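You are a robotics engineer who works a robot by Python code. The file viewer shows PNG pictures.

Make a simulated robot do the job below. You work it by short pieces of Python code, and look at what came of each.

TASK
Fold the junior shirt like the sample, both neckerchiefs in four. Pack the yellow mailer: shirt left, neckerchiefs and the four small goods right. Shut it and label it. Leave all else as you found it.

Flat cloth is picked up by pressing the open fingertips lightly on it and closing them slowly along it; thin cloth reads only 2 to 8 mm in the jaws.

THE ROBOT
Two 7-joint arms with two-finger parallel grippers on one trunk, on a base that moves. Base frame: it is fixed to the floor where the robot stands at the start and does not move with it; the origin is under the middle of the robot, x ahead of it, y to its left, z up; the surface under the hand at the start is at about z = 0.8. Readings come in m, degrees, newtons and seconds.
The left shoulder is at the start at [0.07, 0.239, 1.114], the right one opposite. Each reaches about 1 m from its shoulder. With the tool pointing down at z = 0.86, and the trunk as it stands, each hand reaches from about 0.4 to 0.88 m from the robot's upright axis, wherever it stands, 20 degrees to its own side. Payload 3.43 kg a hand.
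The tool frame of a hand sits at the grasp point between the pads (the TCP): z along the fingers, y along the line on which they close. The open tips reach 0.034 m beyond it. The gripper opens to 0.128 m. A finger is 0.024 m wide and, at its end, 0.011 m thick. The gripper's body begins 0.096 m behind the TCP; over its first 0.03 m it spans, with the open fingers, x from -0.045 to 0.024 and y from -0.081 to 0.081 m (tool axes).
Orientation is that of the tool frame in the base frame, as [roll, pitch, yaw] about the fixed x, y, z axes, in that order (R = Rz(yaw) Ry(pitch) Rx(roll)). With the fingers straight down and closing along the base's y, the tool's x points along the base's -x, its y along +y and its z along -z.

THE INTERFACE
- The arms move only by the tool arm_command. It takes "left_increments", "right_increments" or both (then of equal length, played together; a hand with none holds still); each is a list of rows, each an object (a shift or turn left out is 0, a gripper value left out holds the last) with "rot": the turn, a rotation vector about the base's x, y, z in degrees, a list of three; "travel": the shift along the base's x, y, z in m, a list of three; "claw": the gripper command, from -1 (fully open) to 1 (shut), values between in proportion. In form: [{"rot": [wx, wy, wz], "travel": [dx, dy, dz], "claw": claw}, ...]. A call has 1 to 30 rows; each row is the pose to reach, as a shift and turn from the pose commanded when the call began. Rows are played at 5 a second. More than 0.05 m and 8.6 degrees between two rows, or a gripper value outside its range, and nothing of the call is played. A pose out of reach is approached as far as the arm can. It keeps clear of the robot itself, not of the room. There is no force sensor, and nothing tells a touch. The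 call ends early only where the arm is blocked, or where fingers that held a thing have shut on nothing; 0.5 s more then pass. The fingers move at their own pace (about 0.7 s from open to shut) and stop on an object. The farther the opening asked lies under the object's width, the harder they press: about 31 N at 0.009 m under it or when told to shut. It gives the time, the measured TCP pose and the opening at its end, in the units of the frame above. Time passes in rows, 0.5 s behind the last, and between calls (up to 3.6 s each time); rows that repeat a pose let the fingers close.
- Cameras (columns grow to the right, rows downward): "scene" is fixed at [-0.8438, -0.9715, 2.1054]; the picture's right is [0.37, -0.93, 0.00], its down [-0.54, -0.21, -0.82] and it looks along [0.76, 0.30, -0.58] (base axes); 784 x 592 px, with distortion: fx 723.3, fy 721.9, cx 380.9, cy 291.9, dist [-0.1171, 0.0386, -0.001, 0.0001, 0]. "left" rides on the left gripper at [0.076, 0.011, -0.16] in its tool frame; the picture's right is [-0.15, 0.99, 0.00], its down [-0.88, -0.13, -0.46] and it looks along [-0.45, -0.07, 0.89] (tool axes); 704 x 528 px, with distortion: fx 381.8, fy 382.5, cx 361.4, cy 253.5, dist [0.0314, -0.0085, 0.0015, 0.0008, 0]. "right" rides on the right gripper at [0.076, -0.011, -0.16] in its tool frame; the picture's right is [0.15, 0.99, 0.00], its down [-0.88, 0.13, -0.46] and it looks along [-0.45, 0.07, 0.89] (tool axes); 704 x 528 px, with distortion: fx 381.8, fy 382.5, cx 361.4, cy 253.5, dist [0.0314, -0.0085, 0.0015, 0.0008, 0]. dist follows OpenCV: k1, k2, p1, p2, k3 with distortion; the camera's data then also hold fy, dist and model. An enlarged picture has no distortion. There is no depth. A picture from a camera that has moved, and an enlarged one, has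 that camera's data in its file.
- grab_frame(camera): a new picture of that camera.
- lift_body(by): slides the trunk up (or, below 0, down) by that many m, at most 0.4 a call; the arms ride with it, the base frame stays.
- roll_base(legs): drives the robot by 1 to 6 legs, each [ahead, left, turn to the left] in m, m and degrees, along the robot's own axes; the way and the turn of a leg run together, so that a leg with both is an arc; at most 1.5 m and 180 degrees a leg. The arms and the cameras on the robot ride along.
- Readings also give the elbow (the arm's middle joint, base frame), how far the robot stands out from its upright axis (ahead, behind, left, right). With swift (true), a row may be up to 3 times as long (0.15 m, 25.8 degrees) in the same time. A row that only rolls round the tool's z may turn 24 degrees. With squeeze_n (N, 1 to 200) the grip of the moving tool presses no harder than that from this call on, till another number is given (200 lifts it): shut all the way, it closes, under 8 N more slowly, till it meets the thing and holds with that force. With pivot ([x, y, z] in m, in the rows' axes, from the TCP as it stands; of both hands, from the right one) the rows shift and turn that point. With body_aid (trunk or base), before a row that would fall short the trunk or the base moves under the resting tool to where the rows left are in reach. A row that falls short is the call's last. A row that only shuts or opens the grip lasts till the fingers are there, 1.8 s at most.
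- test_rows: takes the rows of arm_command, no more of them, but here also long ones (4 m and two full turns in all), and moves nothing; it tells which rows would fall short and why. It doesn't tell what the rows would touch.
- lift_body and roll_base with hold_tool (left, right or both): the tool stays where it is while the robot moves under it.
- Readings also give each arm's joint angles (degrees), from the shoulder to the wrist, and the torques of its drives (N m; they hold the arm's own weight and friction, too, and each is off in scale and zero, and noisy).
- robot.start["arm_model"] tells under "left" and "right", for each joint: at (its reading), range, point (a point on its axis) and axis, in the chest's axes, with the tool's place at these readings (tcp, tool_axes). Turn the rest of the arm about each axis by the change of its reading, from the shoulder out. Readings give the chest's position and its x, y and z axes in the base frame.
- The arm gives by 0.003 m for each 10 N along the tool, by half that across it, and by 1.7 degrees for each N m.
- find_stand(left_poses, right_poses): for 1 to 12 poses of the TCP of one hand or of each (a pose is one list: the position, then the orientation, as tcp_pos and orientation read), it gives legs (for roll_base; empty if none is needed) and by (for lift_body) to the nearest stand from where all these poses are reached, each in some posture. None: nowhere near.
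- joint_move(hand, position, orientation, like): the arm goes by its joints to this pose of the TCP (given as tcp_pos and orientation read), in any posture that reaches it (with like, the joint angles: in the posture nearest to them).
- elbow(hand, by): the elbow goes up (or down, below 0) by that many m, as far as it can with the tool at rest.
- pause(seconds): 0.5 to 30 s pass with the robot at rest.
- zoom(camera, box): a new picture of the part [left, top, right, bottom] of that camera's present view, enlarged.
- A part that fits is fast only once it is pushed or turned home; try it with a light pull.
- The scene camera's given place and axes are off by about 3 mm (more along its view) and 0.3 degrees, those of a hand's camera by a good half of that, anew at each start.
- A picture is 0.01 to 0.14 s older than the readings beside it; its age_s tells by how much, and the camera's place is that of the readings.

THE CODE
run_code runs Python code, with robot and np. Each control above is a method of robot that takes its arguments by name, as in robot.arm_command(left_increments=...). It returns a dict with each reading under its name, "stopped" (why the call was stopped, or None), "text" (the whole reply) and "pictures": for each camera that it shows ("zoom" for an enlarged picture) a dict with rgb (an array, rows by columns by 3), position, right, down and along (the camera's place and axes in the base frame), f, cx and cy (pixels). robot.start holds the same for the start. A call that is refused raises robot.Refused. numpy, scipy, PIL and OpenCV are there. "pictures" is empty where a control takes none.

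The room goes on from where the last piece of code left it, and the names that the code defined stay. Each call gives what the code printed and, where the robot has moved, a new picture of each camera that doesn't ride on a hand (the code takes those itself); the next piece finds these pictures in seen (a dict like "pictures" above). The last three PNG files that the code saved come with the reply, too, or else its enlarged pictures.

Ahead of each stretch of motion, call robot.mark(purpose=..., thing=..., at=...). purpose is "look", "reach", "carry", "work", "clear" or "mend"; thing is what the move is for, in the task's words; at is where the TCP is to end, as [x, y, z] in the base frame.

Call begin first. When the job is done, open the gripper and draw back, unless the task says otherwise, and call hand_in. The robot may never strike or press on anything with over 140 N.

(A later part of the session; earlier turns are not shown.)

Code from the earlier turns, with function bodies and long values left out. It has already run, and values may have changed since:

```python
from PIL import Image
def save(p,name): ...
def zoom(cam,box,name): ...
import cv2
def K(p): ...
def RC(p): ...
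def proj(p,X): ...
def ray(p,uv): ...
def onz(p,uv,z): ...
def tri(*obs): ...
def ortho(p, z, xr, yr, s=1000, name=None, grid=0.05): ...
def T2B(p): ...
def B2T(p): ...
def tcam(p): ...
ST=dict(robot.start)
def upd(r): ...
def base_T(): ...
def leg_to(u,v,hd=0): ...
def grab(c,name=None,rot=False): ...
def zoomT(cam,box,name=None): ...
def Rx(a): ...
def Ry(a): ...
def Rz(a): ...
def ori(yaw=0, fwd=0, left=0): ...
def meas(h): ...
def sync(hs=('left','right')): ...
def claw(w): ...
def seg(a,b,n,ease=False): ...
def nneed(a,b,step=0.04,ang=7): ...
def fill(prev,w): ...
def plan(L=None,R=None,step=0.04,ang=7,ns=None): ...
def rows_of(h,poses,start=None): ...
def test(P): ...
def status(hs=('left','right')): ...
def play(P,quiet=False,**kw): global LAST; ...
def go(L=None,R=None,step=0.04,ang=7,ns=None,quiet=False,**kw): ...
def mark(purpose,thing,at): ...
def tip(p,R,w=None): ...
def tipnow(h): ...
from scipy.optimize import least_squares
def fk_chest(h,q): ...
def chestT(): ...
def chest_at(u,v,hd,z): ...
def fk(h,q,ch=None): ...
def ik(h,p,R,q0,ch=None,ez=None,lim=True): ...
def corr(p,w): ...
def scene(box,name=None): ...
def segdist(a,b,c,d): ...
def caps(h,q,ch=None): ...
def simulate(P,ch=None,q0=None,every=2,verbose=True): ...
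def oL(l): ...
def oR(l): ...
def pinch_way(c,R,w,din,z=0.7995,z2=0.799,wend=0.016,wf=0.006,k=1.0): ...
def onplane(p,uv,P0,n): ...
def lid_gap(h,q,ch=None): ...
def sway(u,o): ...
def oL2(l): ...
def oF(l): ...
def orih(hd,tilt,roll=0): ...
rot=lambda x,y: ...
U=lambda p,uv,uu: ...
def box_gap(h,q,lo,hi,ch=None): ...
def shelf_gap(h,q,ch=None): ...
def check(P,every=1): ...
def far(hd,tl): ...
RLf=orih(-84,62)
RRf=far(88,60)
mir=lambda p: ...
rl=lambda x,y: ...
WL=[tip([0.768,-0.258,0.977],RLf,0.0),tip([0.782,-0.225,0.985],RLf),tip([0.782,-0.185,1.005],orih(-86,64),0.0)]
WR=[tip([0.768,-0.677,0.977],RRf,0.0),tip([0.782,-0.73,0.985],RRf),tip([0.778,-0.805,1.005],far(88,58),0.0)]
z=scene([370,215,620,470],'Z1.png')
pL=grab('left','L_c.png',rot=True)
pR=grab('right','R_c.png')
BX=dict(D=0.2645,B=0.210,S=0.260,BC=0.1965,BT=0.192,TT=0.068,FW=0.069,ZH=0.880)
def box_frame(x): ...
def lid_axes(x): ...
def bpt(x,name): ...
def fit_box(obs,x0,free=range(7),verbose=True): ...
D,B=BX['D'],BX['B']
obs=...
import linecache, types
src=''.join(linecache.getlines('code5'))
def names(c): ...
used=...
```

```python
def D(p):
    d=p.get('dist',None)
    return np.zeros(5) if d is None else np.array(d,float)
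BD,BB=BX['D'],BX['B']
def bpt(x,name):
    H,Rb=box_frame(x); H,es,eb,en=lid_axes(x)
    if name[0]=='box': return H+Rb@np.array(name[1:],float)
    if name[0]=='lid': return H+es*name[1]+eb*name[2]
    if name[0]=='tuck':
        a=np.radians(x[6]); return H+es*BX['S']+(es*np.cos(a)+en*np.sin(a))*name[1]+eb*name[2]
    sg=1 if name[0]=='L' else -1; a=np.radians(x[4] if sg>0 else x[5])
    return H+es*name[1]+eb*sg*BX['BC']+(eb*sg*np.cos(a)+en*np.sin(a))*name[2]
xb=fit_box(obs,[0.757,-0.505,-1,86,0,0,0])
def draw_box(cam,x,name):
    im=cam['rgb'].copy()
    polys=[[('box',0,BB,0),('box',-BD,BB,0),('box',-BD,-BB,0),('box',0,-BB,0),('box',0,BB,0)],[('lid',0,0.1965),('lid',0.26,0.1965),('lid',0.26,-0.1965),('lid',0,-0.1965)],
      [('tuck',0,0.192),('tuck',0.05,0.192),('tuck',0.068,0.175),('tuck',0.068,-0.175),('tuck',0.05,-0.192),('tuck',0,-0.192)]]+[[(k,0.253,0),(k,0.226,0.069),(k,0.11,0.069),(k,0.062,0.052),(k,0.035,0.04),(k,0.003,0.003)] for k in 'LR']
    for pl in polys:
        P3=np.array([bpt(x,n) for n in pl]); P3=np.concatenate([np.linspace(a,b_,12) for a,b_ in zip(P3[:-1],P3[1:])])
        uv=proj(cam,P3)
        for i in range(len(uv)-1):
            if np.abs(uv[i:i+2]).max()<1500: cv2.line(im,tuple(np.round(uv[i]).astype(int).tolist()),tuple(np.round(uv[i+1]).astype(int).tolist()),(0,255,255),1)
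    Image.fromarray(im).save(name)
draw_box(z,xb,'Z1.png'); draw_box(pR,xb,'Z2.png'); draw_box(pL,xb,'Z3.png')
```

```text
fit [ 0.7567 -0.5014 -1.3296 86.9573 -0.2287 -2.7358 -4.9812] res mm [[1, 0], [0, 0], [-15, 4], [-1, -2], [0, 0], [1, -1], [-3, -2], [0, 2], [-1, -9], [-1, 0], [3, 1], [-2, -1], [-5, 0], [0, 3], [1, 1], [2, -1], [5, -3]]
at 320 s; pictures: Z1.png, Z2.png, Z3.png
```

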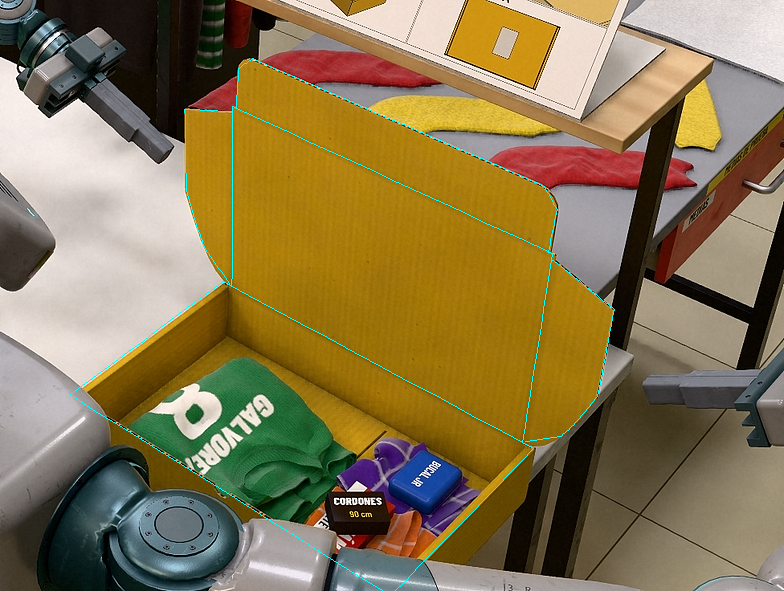

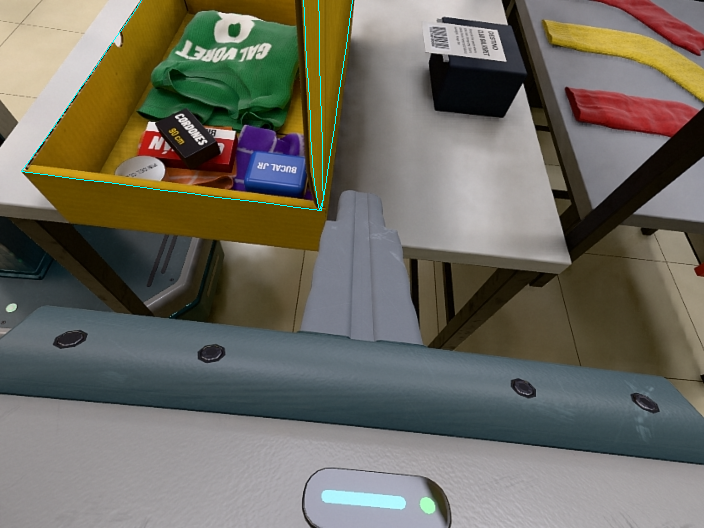

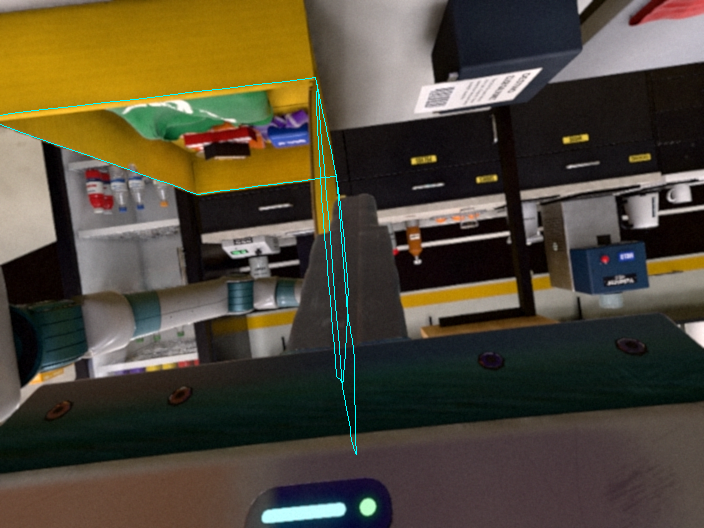

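```python
def tuck_pose(x,al,w,t=0.034,b=0.164,tilt=72,back=0.0):
    H,es,eb,en=lid_axes(x); a=np.radians(al); et=es*np.cos(a)+en*np.sin(a); tl=np.radians(tilt)
    zt=-eb*np.sin(tl)-et*np.cos(tl); xt=eb*np.cos(tl)-et*np.sin(tl); R_=np.c_[xt,np.cross(zt,xt),zt]
    return tip(H+es*BX['S']+et*t+eb*b-back*zt,R_,w)
def flap_pose(x,k,ph,w,s=0.14,d=0.03,tilt=48,back=0.0):
    H,es,eb,en=lid_axes(x); sg=1 if k=='L' else -1; a=np.radians(ph); ed=eb*sg*np.cos(a)+en*np.sin(a); tl=np.radians(tilt)
    zt=-ed*np.sin(tl)-es*np.cos(tl); xt=(ed*np.cos(tl)-es*np.sin(tl))*sg; R_=np.c_[xt,np.cross(zt,xt),zt]
    return tip(H+es*s+eb*sg*BX['BC']+ed*d-back*zt,R_,w)
WL=[tip([0.762,-0.19,1.10],orih(-89,68),0.02),tip([0.752,-0.225,1.185],orih(-91,71),0.036),tuck_pose(xb,-3,0.036,back=0.045),tuck_pose(xb,-3,0.036)]
WR=[(None,None,0.01),tip([0.765,-0.80,1.05],far(88,52),0.03),flap_pose(xb,'R',0,0.036,back=0.085),flap_pose(xb,'R',0,0.036,back=0.075)]
P=plan(L=WL+[tuck_pose(xb,a,0.0) for a in range(12,121,12)],R=WR+[(None,None,None)]*10)
o=simulate(P,every=2,verbose=False)
for i,d_,es_,q in o: print(i,es_,shelf_gap('left',q['left']),np.round(q['left']),np.round(q['right']))
r=test(P)
P2=plan(R=WR+[flap_pose(xb,'R',a,0.0) for a in range(0,121,12)])
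o=simulate(P2,every=3,verbose=False)
for i,d_,es_,q in o: print(i,es_,np.round(q['right']))
```

```text
1 [0, 0] (0.019, 'body') [ 89.  60. -77.  88. 148. -69. -65.] [ 89.  65. -80.  69. -36.  89. -80.]
3 [0, 0] (0.007, 'body') [ 93.  59. -75.  88. 151. -71. -61.] [ 92.  65. -80.  70. -38.  90. -77.]
5 [0, 0] (0.022, 'body') [ 98.  56. -74.  87. 152. -71. -57.] [ 96.  65. -80.  73. -41.  92. -72.]
7 [0, 0] (0.025, 'body') [ 98.  52. -75.  92. 151. -62. -53.] [100.  68. -79.  81. -44.  91. -67.]
9 [0, 0] (0.019, 'body') [ 97.  49. -76.  95. 149. -57. -52.] [100.  68. -80.  82. -44.  90. -67.]
11 [0, 0] (0.038, 'body') [ 96.  51. -74. 100. 145. -53. -58.] [100.  68. -80.  82. -44.  90. -67.]
13 [0, 0] (0.058, 'body') [ 95.  53. -73. 104. 141. -48. -64.] [100.  68. -80.  82. -44.  90. -67.]
15 [0, 0] (0.08, 'body') [ 92.  55. -71. 109. 137. -43. -72.] [100.  68. -80.  82. -44.  90. -67.]
17 [0, 0] (0.091, 'cam') [ 89.  57. -69. 114. 133. -38. -80.] [100.  68. -80.  82. -44.  90. -67.]
19 [0, 0] (0.097, 'cam') [ 86.  58. -66. 117. 129. -33. -89.] [100.  68. -80.  82. -44.  90. -67.]
21 [0, 0] (0.102, 'cam') [  81.   59.  -63.  120.  126.  -29. -100.] [100.  68. -80.  82. -44.  90. -67.]
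23 [0, 0] (0.106, 'cam') [  74.   59.  -59.  122.  125.  -25. -112.] [100.  68. -80.  82. -44.  90. -67.]
25 [0, 0] (0.109, 'cam') [  66.   58.  -53.  123.  124.  -24. -126.] [100.  68. -80.  82. -44.  90. -67.]
27 [0, 0] (0.112, 'cam') [  58.   55.  -45.  122.  125.  -25. -142.] [100.  68. -80.  82. -44.  90. -67.]
29 [0, 0] (0.114, 'cam') [  50.   51.  -38.  121.  126.  -28. -158.] [100.  68. -80.  82. -44.  90. -67.]
30 [0, 0] (0.115, 'cam') [  47.   49.  -34.  119.  126.  -30. -166.] [100.  68. -80.  82. -44.  90. -67.]
every row is in reach
2 [0] [ 96.  65. -80.  73. -41.  92. -72.]
5 [0] [100.  68. -79.  82. -44.  90. -67.]
8 [0] [ 95.  70. -82.  96. -48.  74. -59.]
11 [0] [ 97.  77. -83. 110. -59.  59. -36.]
14 [0] [ 98.  81. -83. 124. -80.  52.  -4.]
17 [0] [  99.   80.  -81.  135. -104.   57.   34.]
20 [0] [  99.   72.  -81.  143. -119.   75.   65.]
23 [7] [  92.   58.  -70.  144. -124.  102.   85.]
26 [0] [ 102.   46.  -85.  142. -121.  115.  111.]
27 [0] [ 108.   43.  -92.  139. -117.  115.  120.]
at 320 s; pictures: scene
```

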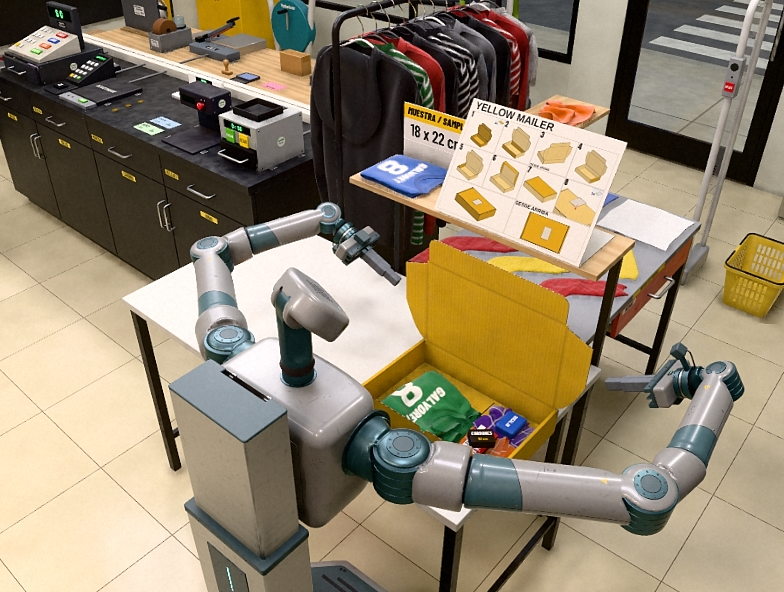

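```python
chb=chest_at(0.035,-0.45,0.3,1.10)
def chain(h,poses,q0,ch=None,pr=3):
    q=np.array(q0,float)
    for i,p in enumerate(poses):
        q,e,ea,pts=ik(h,p[0],p[1],q,ch)
        if i%pr==0 or i==len(poses)-1: print(h[0],i,round(e*1000),np.round(q).astype(int).tolist(),np.round(pts[3],2),shelf_gap(h,q,ch))
    return q
q=chain('left',[tuck_pose(xb,a,0) for a in range(0,121,10)],ST['left_joint angles'],chb)
chain('left',[flap_pose(xb,'L',a,0) for a in range(0,121,10)],ST['left_joint angles'],chb)
chain('right',[flap_pose(xb,'R',a,0) for a in range(0,121,10)],ST['right_joint angles'],chb);
```

```text
l 0 0 [96, 39, -75, 67, 150, -72, -65] [0.45 0.04 1.15] (0.025, 'body')
l 3 0 [90, 47, -69, 84, 142, -57, -86] [0.42 0.08 1.12] (0.08, 'body')
l 6 0 [80, 51, -61, 95, 136, -45, -111] [0.39 0.11 1.07] (0.099, 'cam')
l 9 0 [66, 49, -48, 99, 135, -39, -143] [0.38 0.1  1.  ] (0.11, 'cam')
l 12 0 [49, 35, -23, 95, 124, -51, -172] [0.39 0.03 0.89] (0.115, 'cam')
l 0 0 [96, 42, -86, 69, 134, -76, -67] [0.44 0.05 1.14] (0.031, 'body')
l 3 0 [103, 53, -95, 99, 113, -46, -22] [0.38 0.12 1.16] (0.101, 'body')
l 6 0 [106, 52, -97, 119, 67, -52, 46] [0.38 0.11 1.18] (0.171, 'body')
l 9 0 [107, 38, -96, 123, 52, -82, 88] [0.44 0.03 1.2 ] (0.196, 'fing')
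l 12 0 [107, 21, -97, 111, 58, -105, 113] [ 0.5  -0.08  1.22] (0.177, 'body')
r 0 0 [96, 50, -84, 67, -46, 82, -71] [ 0.4  -0.99  1.13] (0.139, 'body')
r 3 0 [99, 64, -89, 97, -64, 53, -31] [ 0.32 -1.06  1.14] (0.19, 'fing')
r 6 0 [103, 65, -92, 119, -107, 52, 33] [ 0.31 -1.06  1.15] (0.199, 'fing')
r 9 0 [103, 53, -91, 127, -128, 81, 79] [ 0.39 -1.01  1.17] (0.202, 'fing')
r 12 0 [103, 35, -92, 118, -126, 107, 107] [ 0.47 -0.91  1.19] (0.195, 'body')
at 320 s; pictures: none, as the robot has not moved
```

```python
WL=[tip([0.748,-0.185,1.085],orih(-89,68),0.02),tip([0.742,-0.225,1.185],orih(-91,71),0.036),tuck_pose(xb,-3,0.036,back=0.05)]
P=plan(L=WL)
o=simulate(P,every=1,verbose=False); print([shelf_gap('left',x_[3]['left'])[0] for x_ in o])
mark('reach','tuck flap of the mailer lid',tuck_pose(xb,-3,0.036)[0].tolist())
ok=play(P)
pL=grab('left','L_c.png',rot=True); z=scene([370,190,620,445]); draw_box(z,xb,'Z1.png'); draw_box(pL,xb,'Z2.png')
```

```text
[0.047, 0.033, 0.026, 0.02, 0.02, 0.03, 0.028, 0.026]
left tcp [ 0.7488 -0.2585  1.199 ] err mm [ 0.3 -1.2 -0.6] rot err [ 0.1  0.  -0.2] w 0.0359 q [93.2, 51.5, -66.7, 92.6, 146.4, -65.0, -49.4] tq [16.13, -0.63, 10.02, 0.46, 0.61, 0.81, -0.09]
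t 322.3 chest z 1.0975
at 322 s; pictures: scene, L_c.png, Z1.png, Z2.png
```

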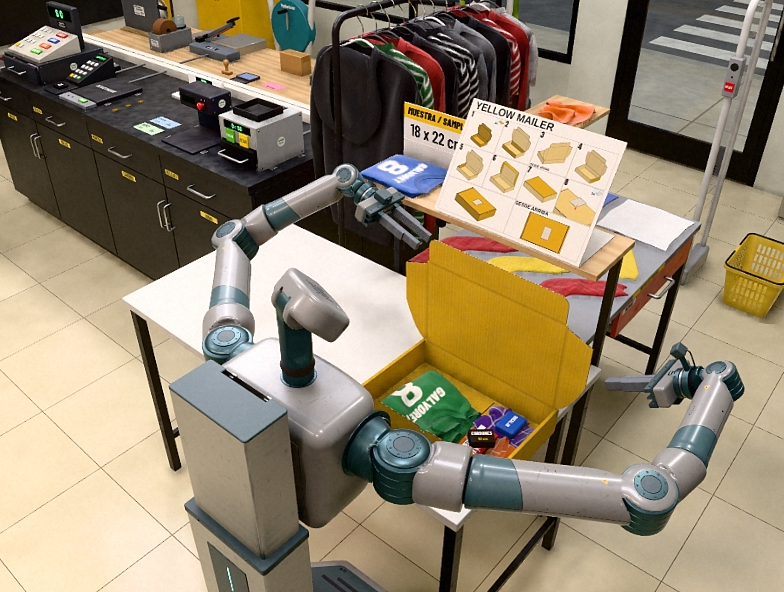

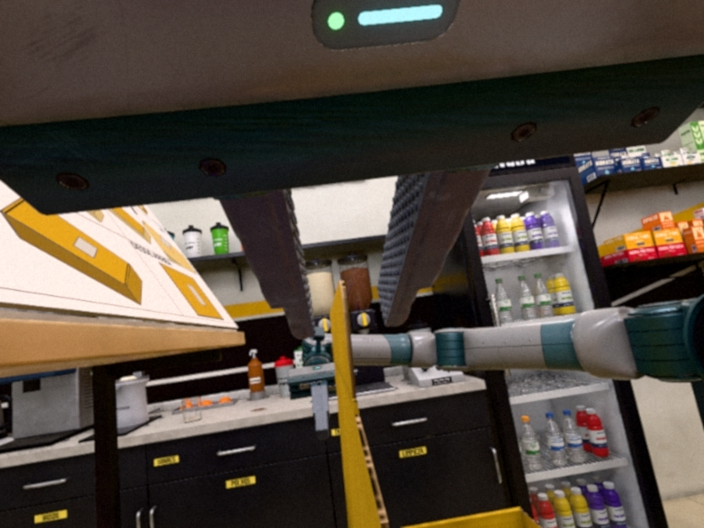

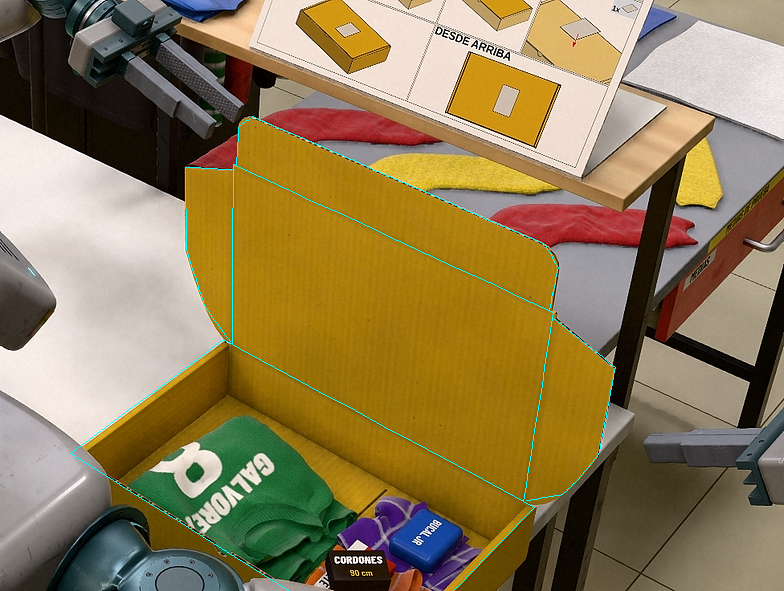

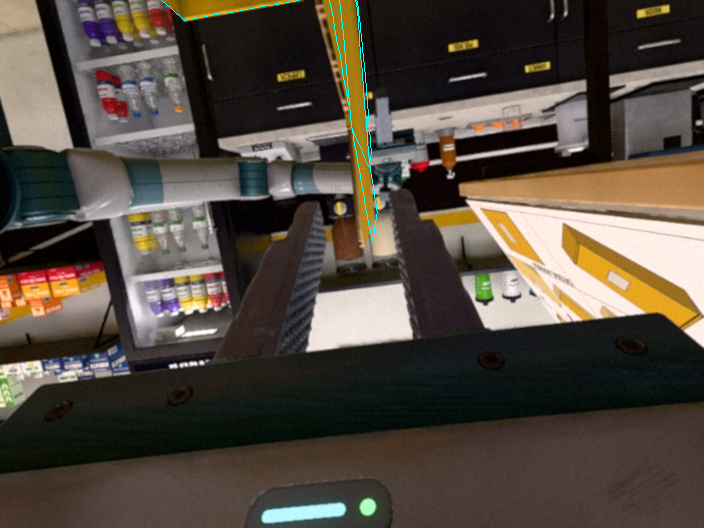

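```python
xb[3]=86.6; xb[4:]=0
ok=go(L=[tuck_pose(xb,0,0.034),(None,None,0.0),(None,None,0.0)],ns=[3,1,1],squeeze_n=15)
pL=grab('left','L_c.png',rot=True)
if ok and 0.001<ST['left_width']<0.008:
    mark('work','tuck flap of the mailer lid',tuck_pose(xb,112,0)[0].tolist())
    ok=go(L=[tuck_pose(xb,a,0.0) for a in np.arange(7,57,7)],ns=[1]*8)
    z=scene([370,190,620,445]); x2=xb.copy(); x2[6]=56; draw_box(z,x2,'Z1.png')
```

```text
left tcp [ 0.7444 -0.3054  1.1833] err mm [ 1.2 -0.7 -0.7] rot err [-0.1  0.   0.3] w 0.0022 q [92.0, 49.4, -67.8, 98.2, 142.3, -56.8, -49.0] tq [16.53, -0.64, 10.55, 0.65, 0.54, 0.77, 0.06]
t 326.0 chest z 1.1
left tcp [ 0.7074 -0.3042  1.1625] err mm [-0.1 -0.3  0.3] rot err [ 0.8  1.  -0.2] w 0.0056 q [79.4, 57.5, -58.0, 118.6, 122.9, -36.3, -84.9] tq [13.98, 1.22, 10.18, -0.71, -0.53, 1.31, -0.69]
t 328.2 chest z 1.1002
at 328 s; pictures: scene, L_c.png, Z1.png
```

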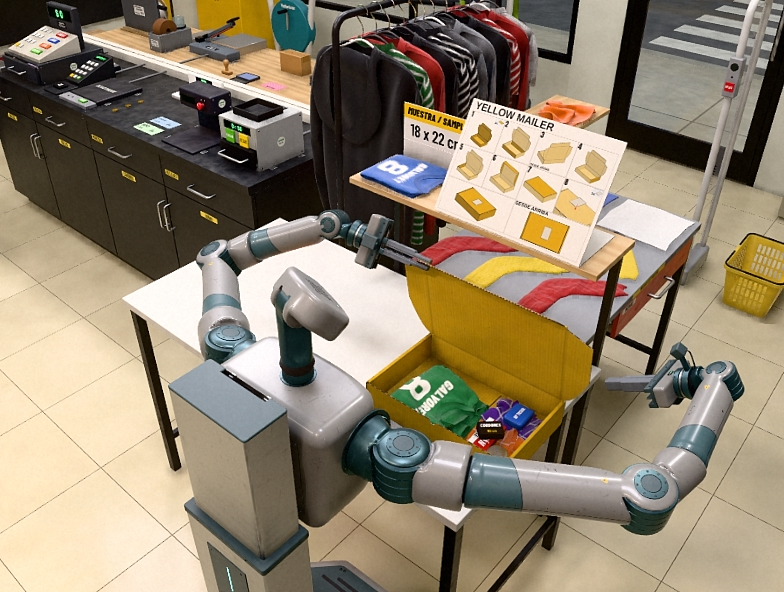

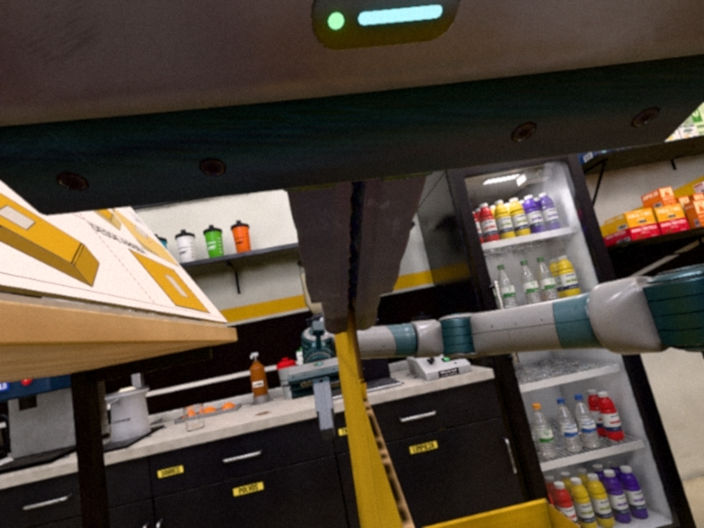

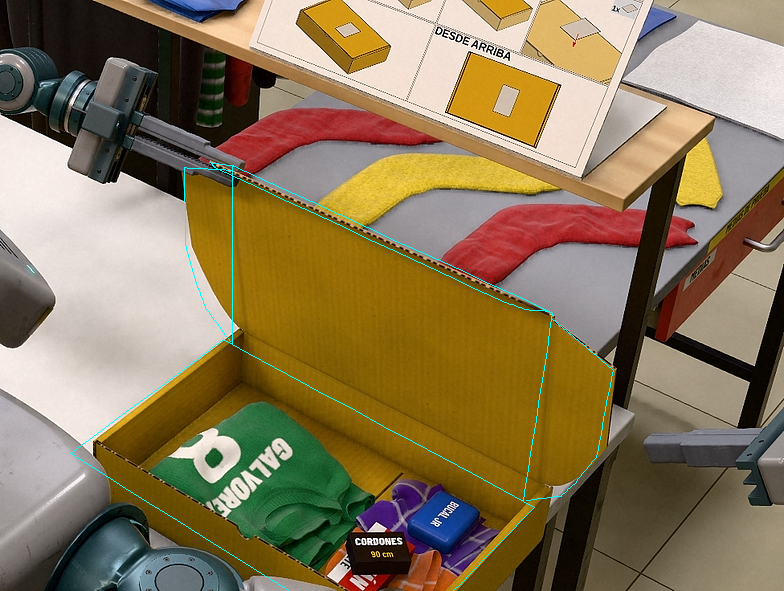

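```python
z=scene([350,235,620,470],'Z1.png'); pR=grab('right','R_c.png'); pL=grab('left','L_c.png',rot=True)
```

```text
at 328 s; pictures: Z1.png, R_c.png, L_c.png
```

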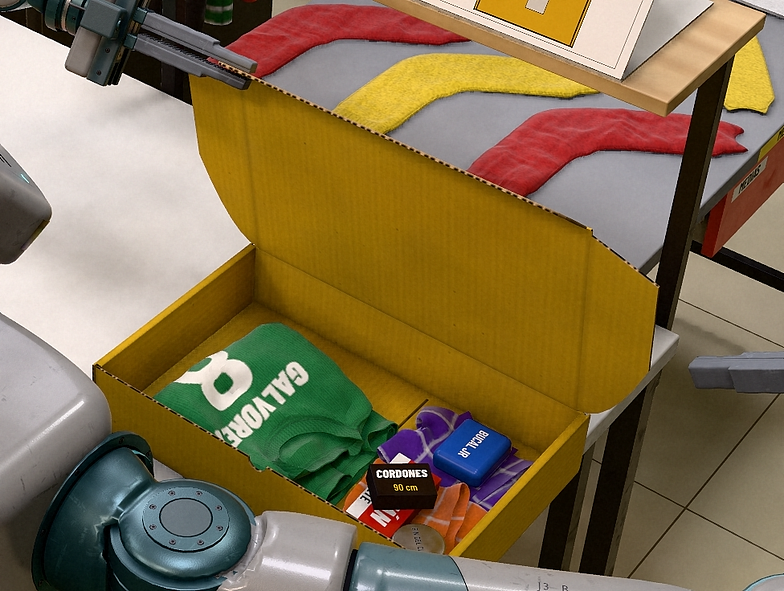

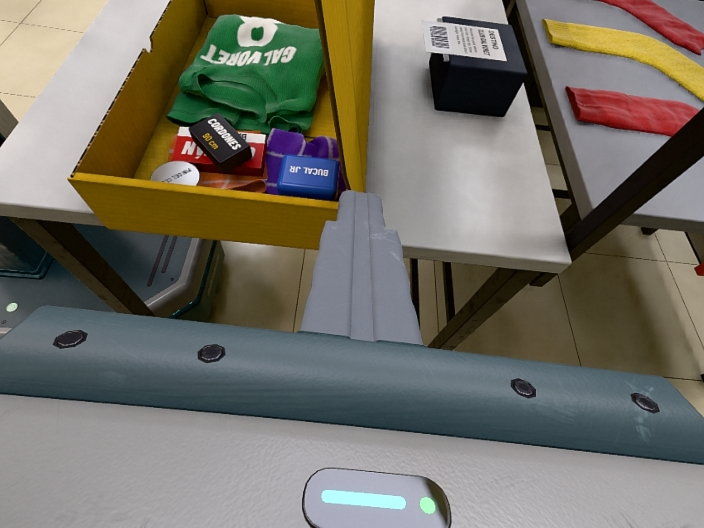

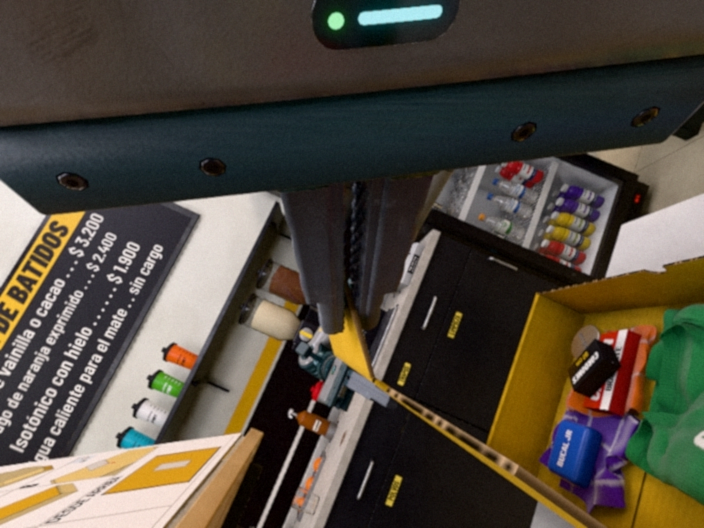

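```python
obs=[(z,(255,245),('box',-0.002,0.199,0)),(z,(590,416),('box',0,-BB,0)),(z,(93,367),('box',-BD,BB,0)),(z,(200,154),('L',0.11,0.069)),(z,(591,230),('lid',0.26,-0.194)),
 (z,(658,286),('R',0.226,0.069)),(pR,(69,178),('box',-BD,-BB,0)),(pR,(107,227),('box',-BD,-BB,-0.079)),(pL,rl(537,293),('box',-BD+0.003,-0.2,0)),(pL,rl(374,380),('lid',0.26,0.192)),(pL,rl(352,305),('tuck',0.068,0.175))]
xc=fit_box(obs,[0.79,-0.505,-1,80,0,0,45],free=[0,1,2,3,5,6])
draw_box(z,xc,'Z1.png'); draw_box(pL,xc,'Z2.png')
print('crease now',bpt(xc,('lid',0.26,0.164)),'planned',bpt(xb,('lid',0.26,0.164)))
```

```text
fit [ 0.7922 -0.5007 -0.2761 78.6414  0.      0.4342 50.8945] res mm [[2, 1], [-1, -2], [-2, -4], [1, -3], [-3, -3], [0, 0], [-1, 2], [1, 3], [0, 0], [3, 0], [0, 33]]
crease now [ 0.7418 -0.3365  1.1349] planned [ 0.7451 -0.3371  1.1395]
at 328 s; pictures: Z1.png, Z2.png
```

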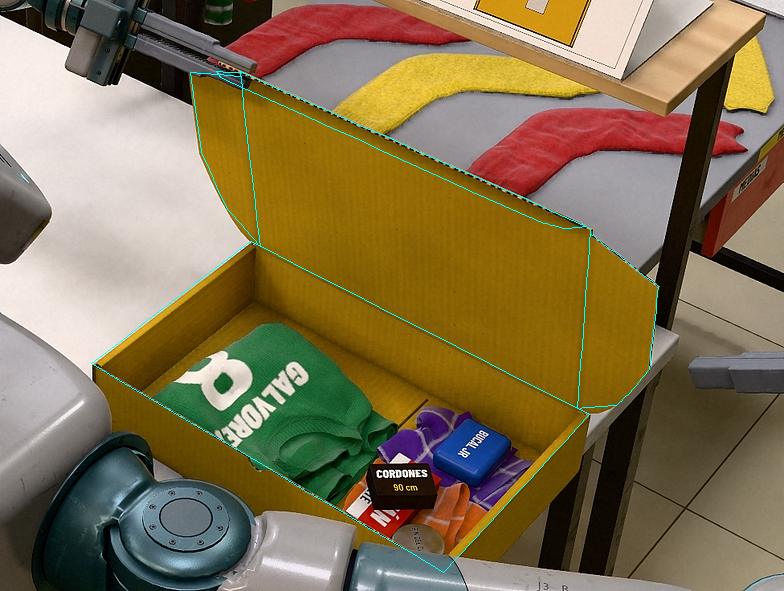

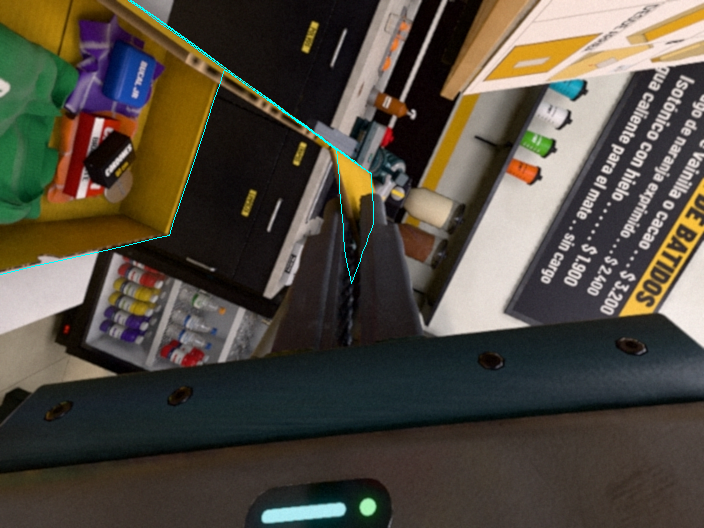

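```python
def tp(al,w=0.0,dz=-0.003,du=0.0,back=0.0):
    p=tuck_pose(xb,al,w,back=back); return (p[0]+[du,0,dz],p[1],p[2])
ok=go(L=[tp(a) for a in np.arange(62,93,6)],ns=[1]*6,squeeze_n=35)
z=scene([350,235,620,470],'Z1.png'); pR=grab('right','R_c.png'); pL=grab('left','L_c.png',rot=True)
```

```text
left tcp [ 0.7017 -0.3034  1.1316] err mm [ 0.2  0.4 -0.8] rot err [ 0.   0.6 -0. ] w 0.0022 q [59.5, 56.4, -45.0, 123.7, 118.8, -26.5, -124.4] tq [13.56, 4.16, 10.13, 1.88, -0.55, 1.25, -0.69]
t 329.9 chest z 1.1003
at 330 s; pictures: scene, Z1.png, R_c.png, L_c.png
```

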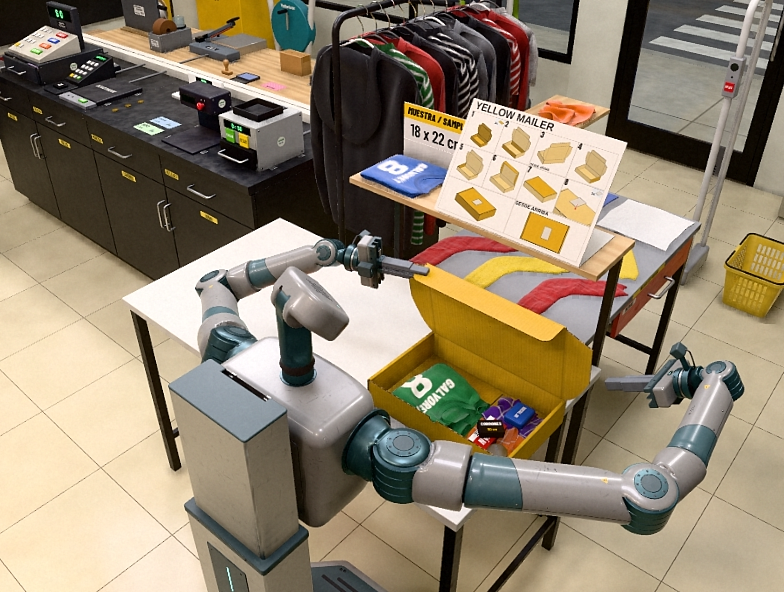

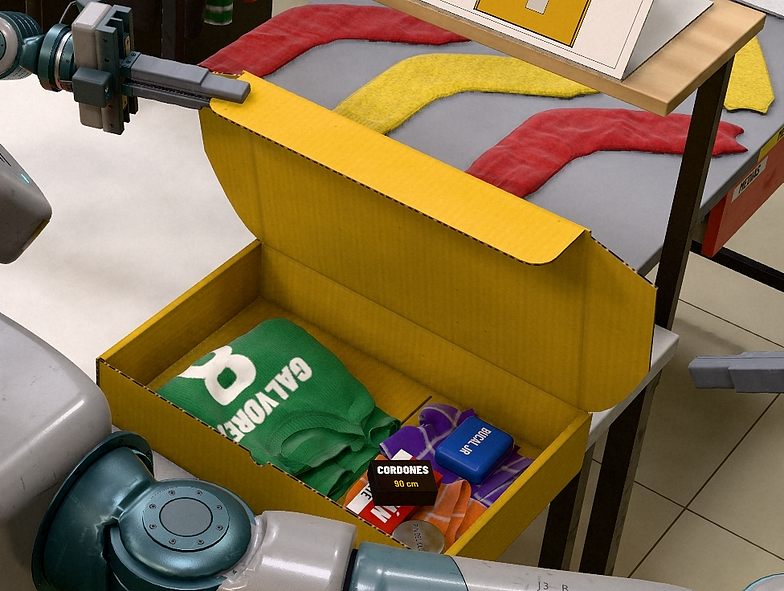

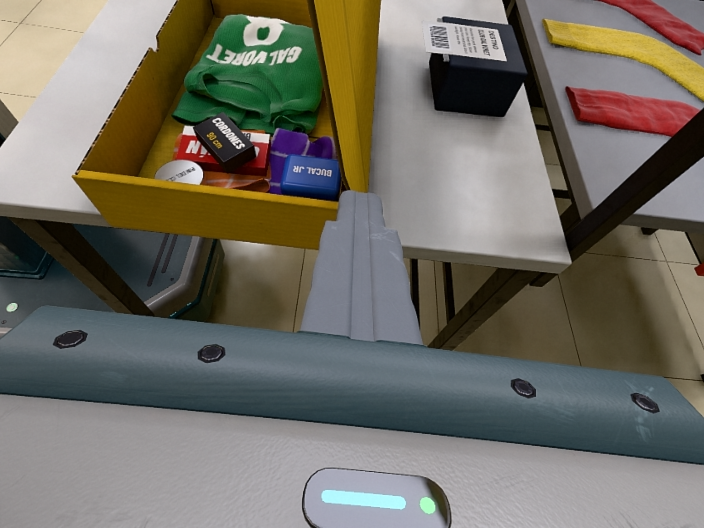

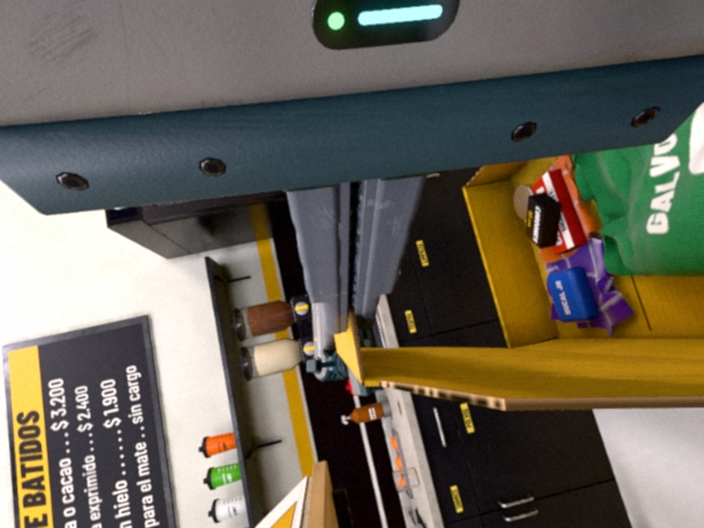

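```python
P=plan(L=[tp(a) for a in np.arange(98,125,6.5)],ns=[1]*5)
r=test(P)
if 'every row' in r['text']:
    ok=play(P)
    pL0=grab('left','L_b.png',rot=True)
    mark('clear','tuck flap of the mailer lid',tp(124)[0].tolist())
    ok=go(L=[tp(124,0.024)],ns=[2])
z=scene([350,235,620,470],'Z1.png'); pR=grab('right'); pL=grab('left','L_c.png',rot=True)
```

```text
every row is in reach
left tcp [ 0.7105 -0.3036  1.1088] err mm [-0.   0.3 -0.7] rot err [ 0.1  0.4 -0.1] w 0.0019 q [40.5, 42.5, -24.3, 119.3, 119.6, -37.2, -165.4] tq [13.99, 4.92, 8.86, 4.01, -0.16, 1.05, -0.69]
t 331.6 chest z 1.1004
left tcp [ 0.7103 -0.3037  1.1112] err mm [-0.2  0.3  1.7] rot err [-0.  -0.1 -0.2] w 0.0244 q [40.6, 42.2, -24.0, 119.1, 119.7, -37.4, -165.9] tq [12.41, 5.18, 6.05, 2.87, -0.66, 0.27, -0.2]
t 332.3 chest z 1.1004
at 332 s; pictures: scene, L_b.png, Z1.png, L_c.png
```

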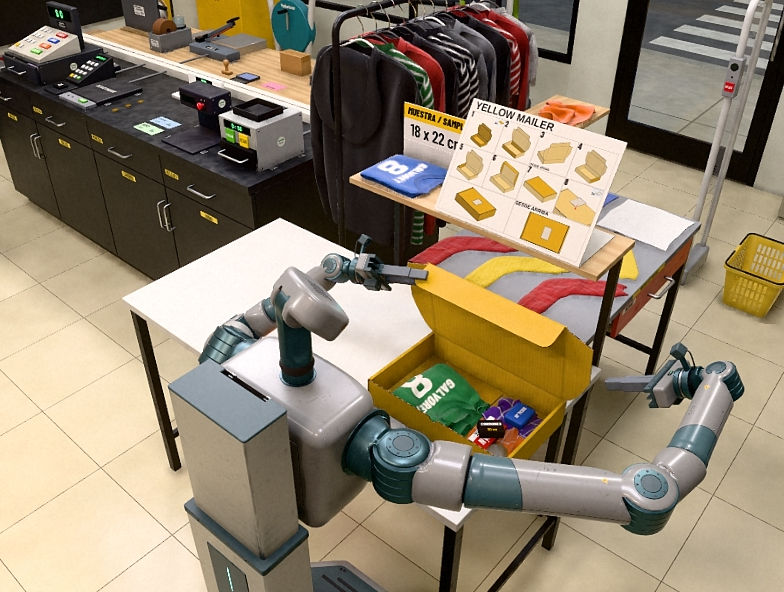

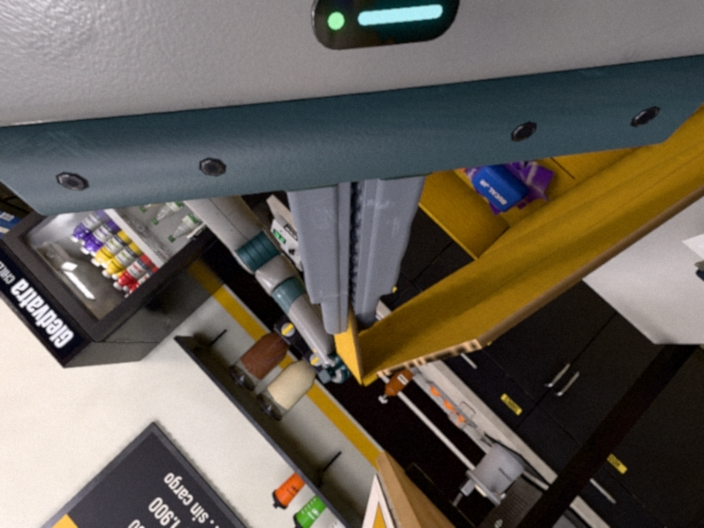

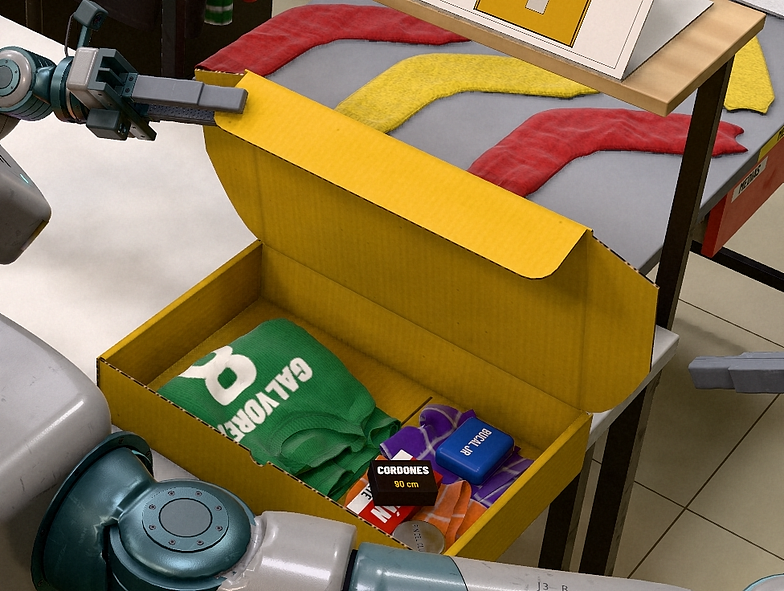

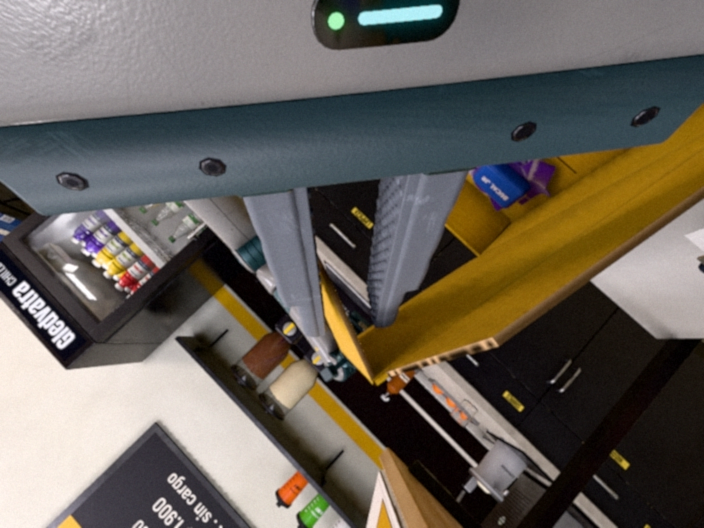

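```python
ok=go(L=[tp(106,0.028)],ns=[3])
z=scene([350,235,620,470],'Z1.png'); pL=grab('left','L_c.png',rot=True); zt=zoomT('left',[280,110,430,300]); Image.fromarray(zt['rgb'][::-1,::-1]).save('Z2.png')
```

```text
left tcp [ 0.7042 -0.3045  1.1219] err mm [ 0.3 -0.6  0.1] rot err [-0.1  0.3 -0.2] w 0.0285 q [45.8, 47.5, -28.8, 122.6, 113.2, -34.3, -138.0] tq [12.9, 5.88, 7.37, 3.21, -0.19, 0.61, -0.09]
t 333.4 chest z 1.1015
at 333 s; pictures: scene, Z1.png, L_c.png, Z2.png
```

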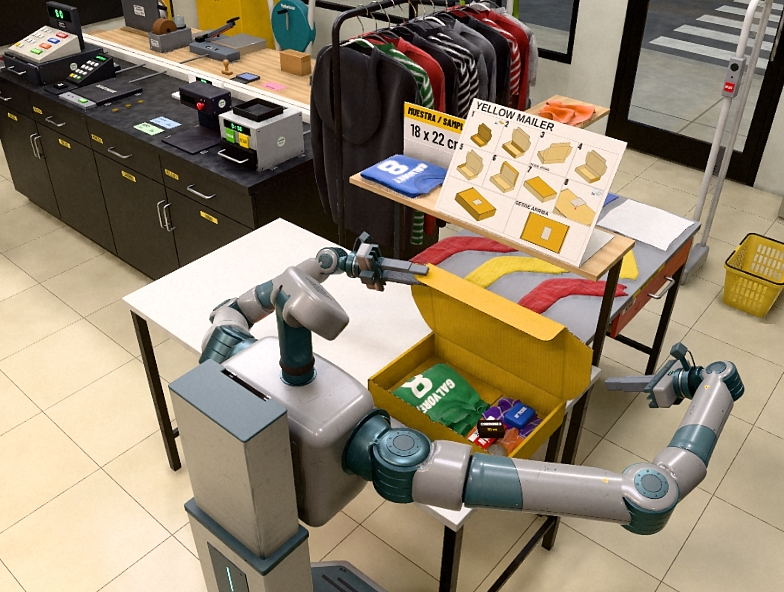

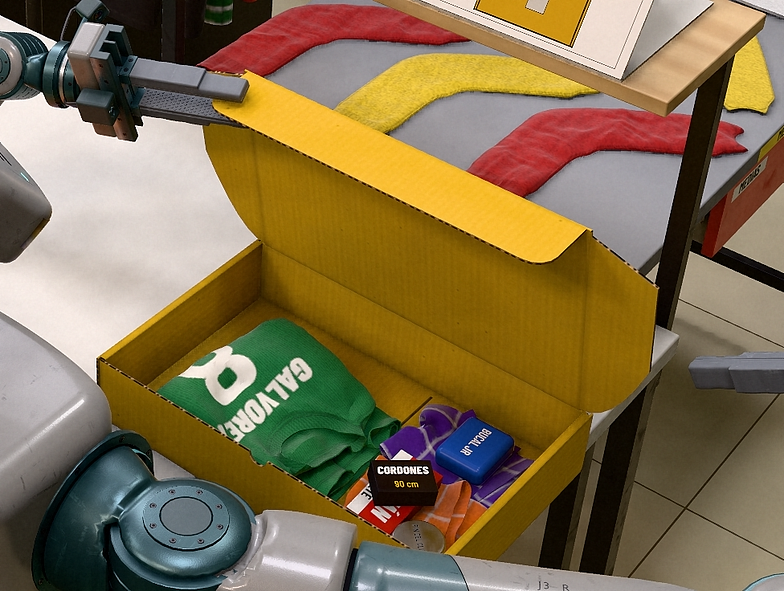

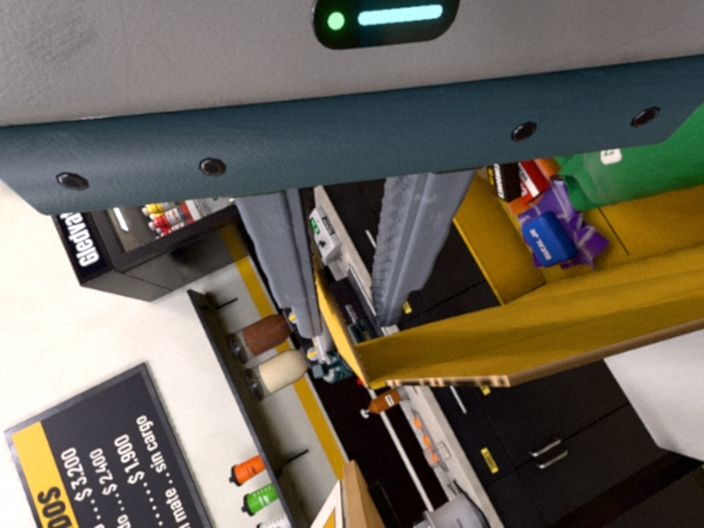

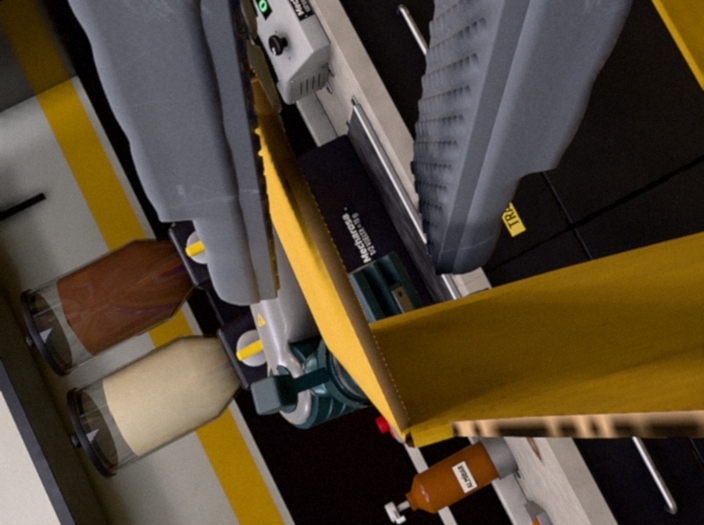

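```python
WL=[tp(92,0.034,du=0.008),tp(80,0.036,du=0.012,back=0.055),tip([0.725,-0.215,1.135],orih(-88,58),0.036),tip([0.745,-0.195,1.085],orih(-89,52),0.036)]
P=plan(L=WL,ns=[2,3,None,None],ang=8)
o=simulate(P,every=2,verbose=False); print([(shelf_gap('left',x_[3]['left'])[0],x_[2]) for x_ in o], len(P['left']))
print(np.round([p[0]+0.034*p[1][:,2] for p in P['left']],3))
r=test(P)
if 'every row' in r['text']: ok=play(P)
z=scene([350,215,620,470],'Z1.png'); pL=grab('left','L_c.png',rot=True); pR=grab('right','R_c.png')
```

```text
[(0.105, [0]), (0.11, [0]), (0.112, [0]), (0.112, [0]), (0.111, [0]), (0.091, [0]), (0.069, [0]), (0.046, [0]), (0.022, [0])] 18
[[ 0.716 -0.336  1.129]
 [ 0.719 -0.336  1.133]
 [ 0.715 -0.319  1.136]
 [ 0.712 -0.301  1.139]
 [ 0.708 -0.284  1.142]
 [ 0.71  -0.278  1.141]
 [ 0.713 -0.271  1.14 ]
 [ 0.715 -0.265  1.139]
 [ 0.717 -0.259  1.138]
 [ 0.719 -0.253  1.137]
 [ 0.72  -0.246  1.137]
 [ 0.722 -0.24   1.136]
 [ 0.723 -0.234  1.135]
 [ 0.724 -0.228  1.135]
 [ 0.724 -0.221  1.135]
 [ 0.725 -0.215  1.135]
 [ 0.735 -0.205  1.11 ]
 [ 0.745 -0.195  1.085]]
every row is in reach
left tcp [ 0.7451 -0.1693  1.106 ] err mm [ 0.6 -1.1  0.1] rot err [-0.1 -0.1  0.1] w 0.0344 q [84.8, 55.7, -57.5, 93.6, 127.8, -82.4, -45.2] tq [15.84, 0.29, 9.57, 0.74, 0.29, 0.75, 0.02]
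t 338.3 chest z 1.1008
at 338 s; pictures: scene, Z1.png, L_c.png, R_c.png
```

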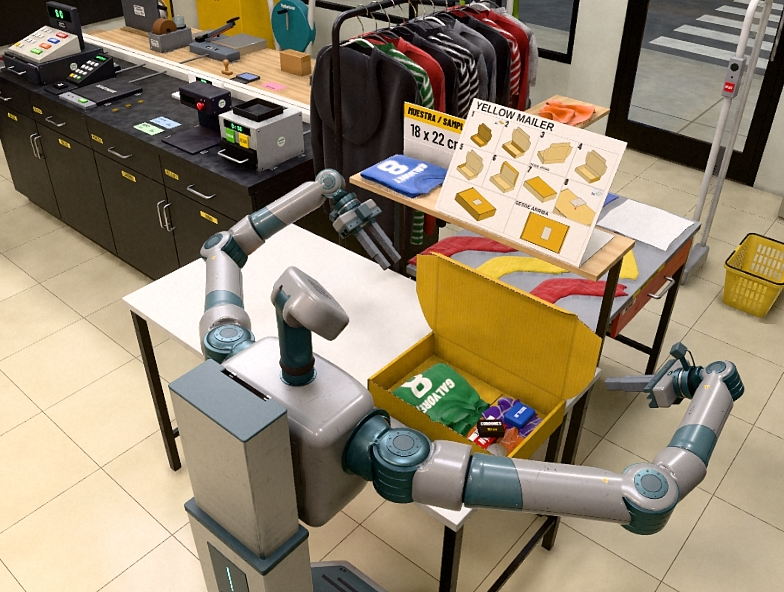

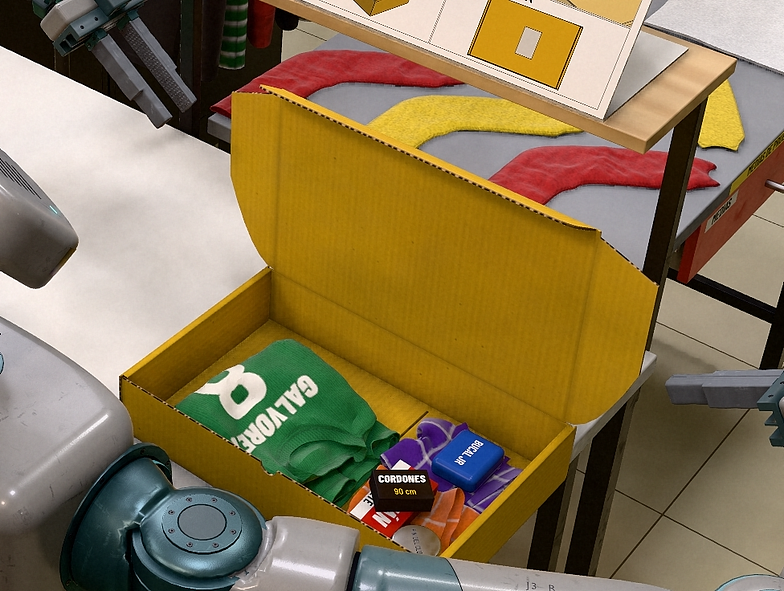

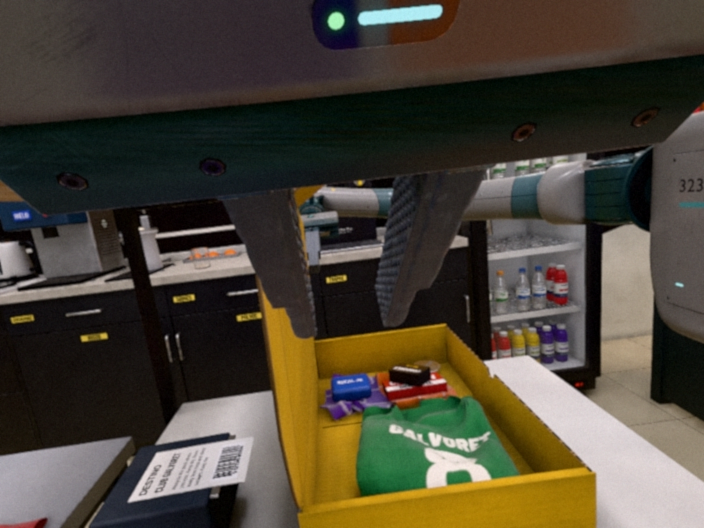

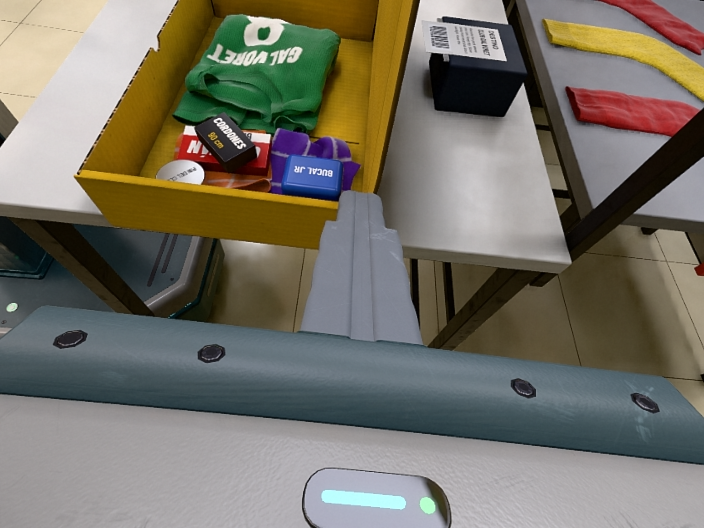

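```python
obs=[(z,(271,268),('box',-0.002,0.199,0)),(z,(574,427),('box',0,-BB,0)),(z,(120,377),('box',-BD,BB,0)),(z,(231,177),('L',0.11,0.069)),(z,(232,93),('L',0.226,0.069)),(z,(600,231),('lid',0.26,-0.194)),
 (z,(657,284),('R',0.226,0.069)),(z,(641,375),('R',0.11,0.069)),(pR,(76,176),('box',-BD,-BB,0)),(pR,(112,228),('box',-BD,-BB,-0.079)),(pL,rl(445,323),('box',-BD+0.003,-0.2,0)),(pL,rl(595,472),('box',-BD,BB,0)),(pL,rl(299,514),('box',0,BB,0)),
 (z,(262,88),('tuck',0.068,0.175)),(z,(565,226),('tuck',0.068,-0.175))]
xd=fit_box(obs,[0.795,-0.503,-1,90,0,0,55])
draw_box(z,xd,'Z1.png'); draw_box(pL,xd,'Z2.png'); draw_box(pR,xd,'Z3.png')
```

```text
fit [ 0.7972 -0.5013 -0.957  88.5751  0.7682 -0.4228 58.7882] res mm [[1, 3], [2, 0], [-3, 0], [-1, -3], [-1, 0], [-3, -2], [2, 2], [-1, -1], [-5, 3], [-2, 0], [3, -5], [1, -1], [1, -1], [3, 3], [-10, -5]]
at 338 s; pictures: Z1.png, Z2.png, Z3.png
```

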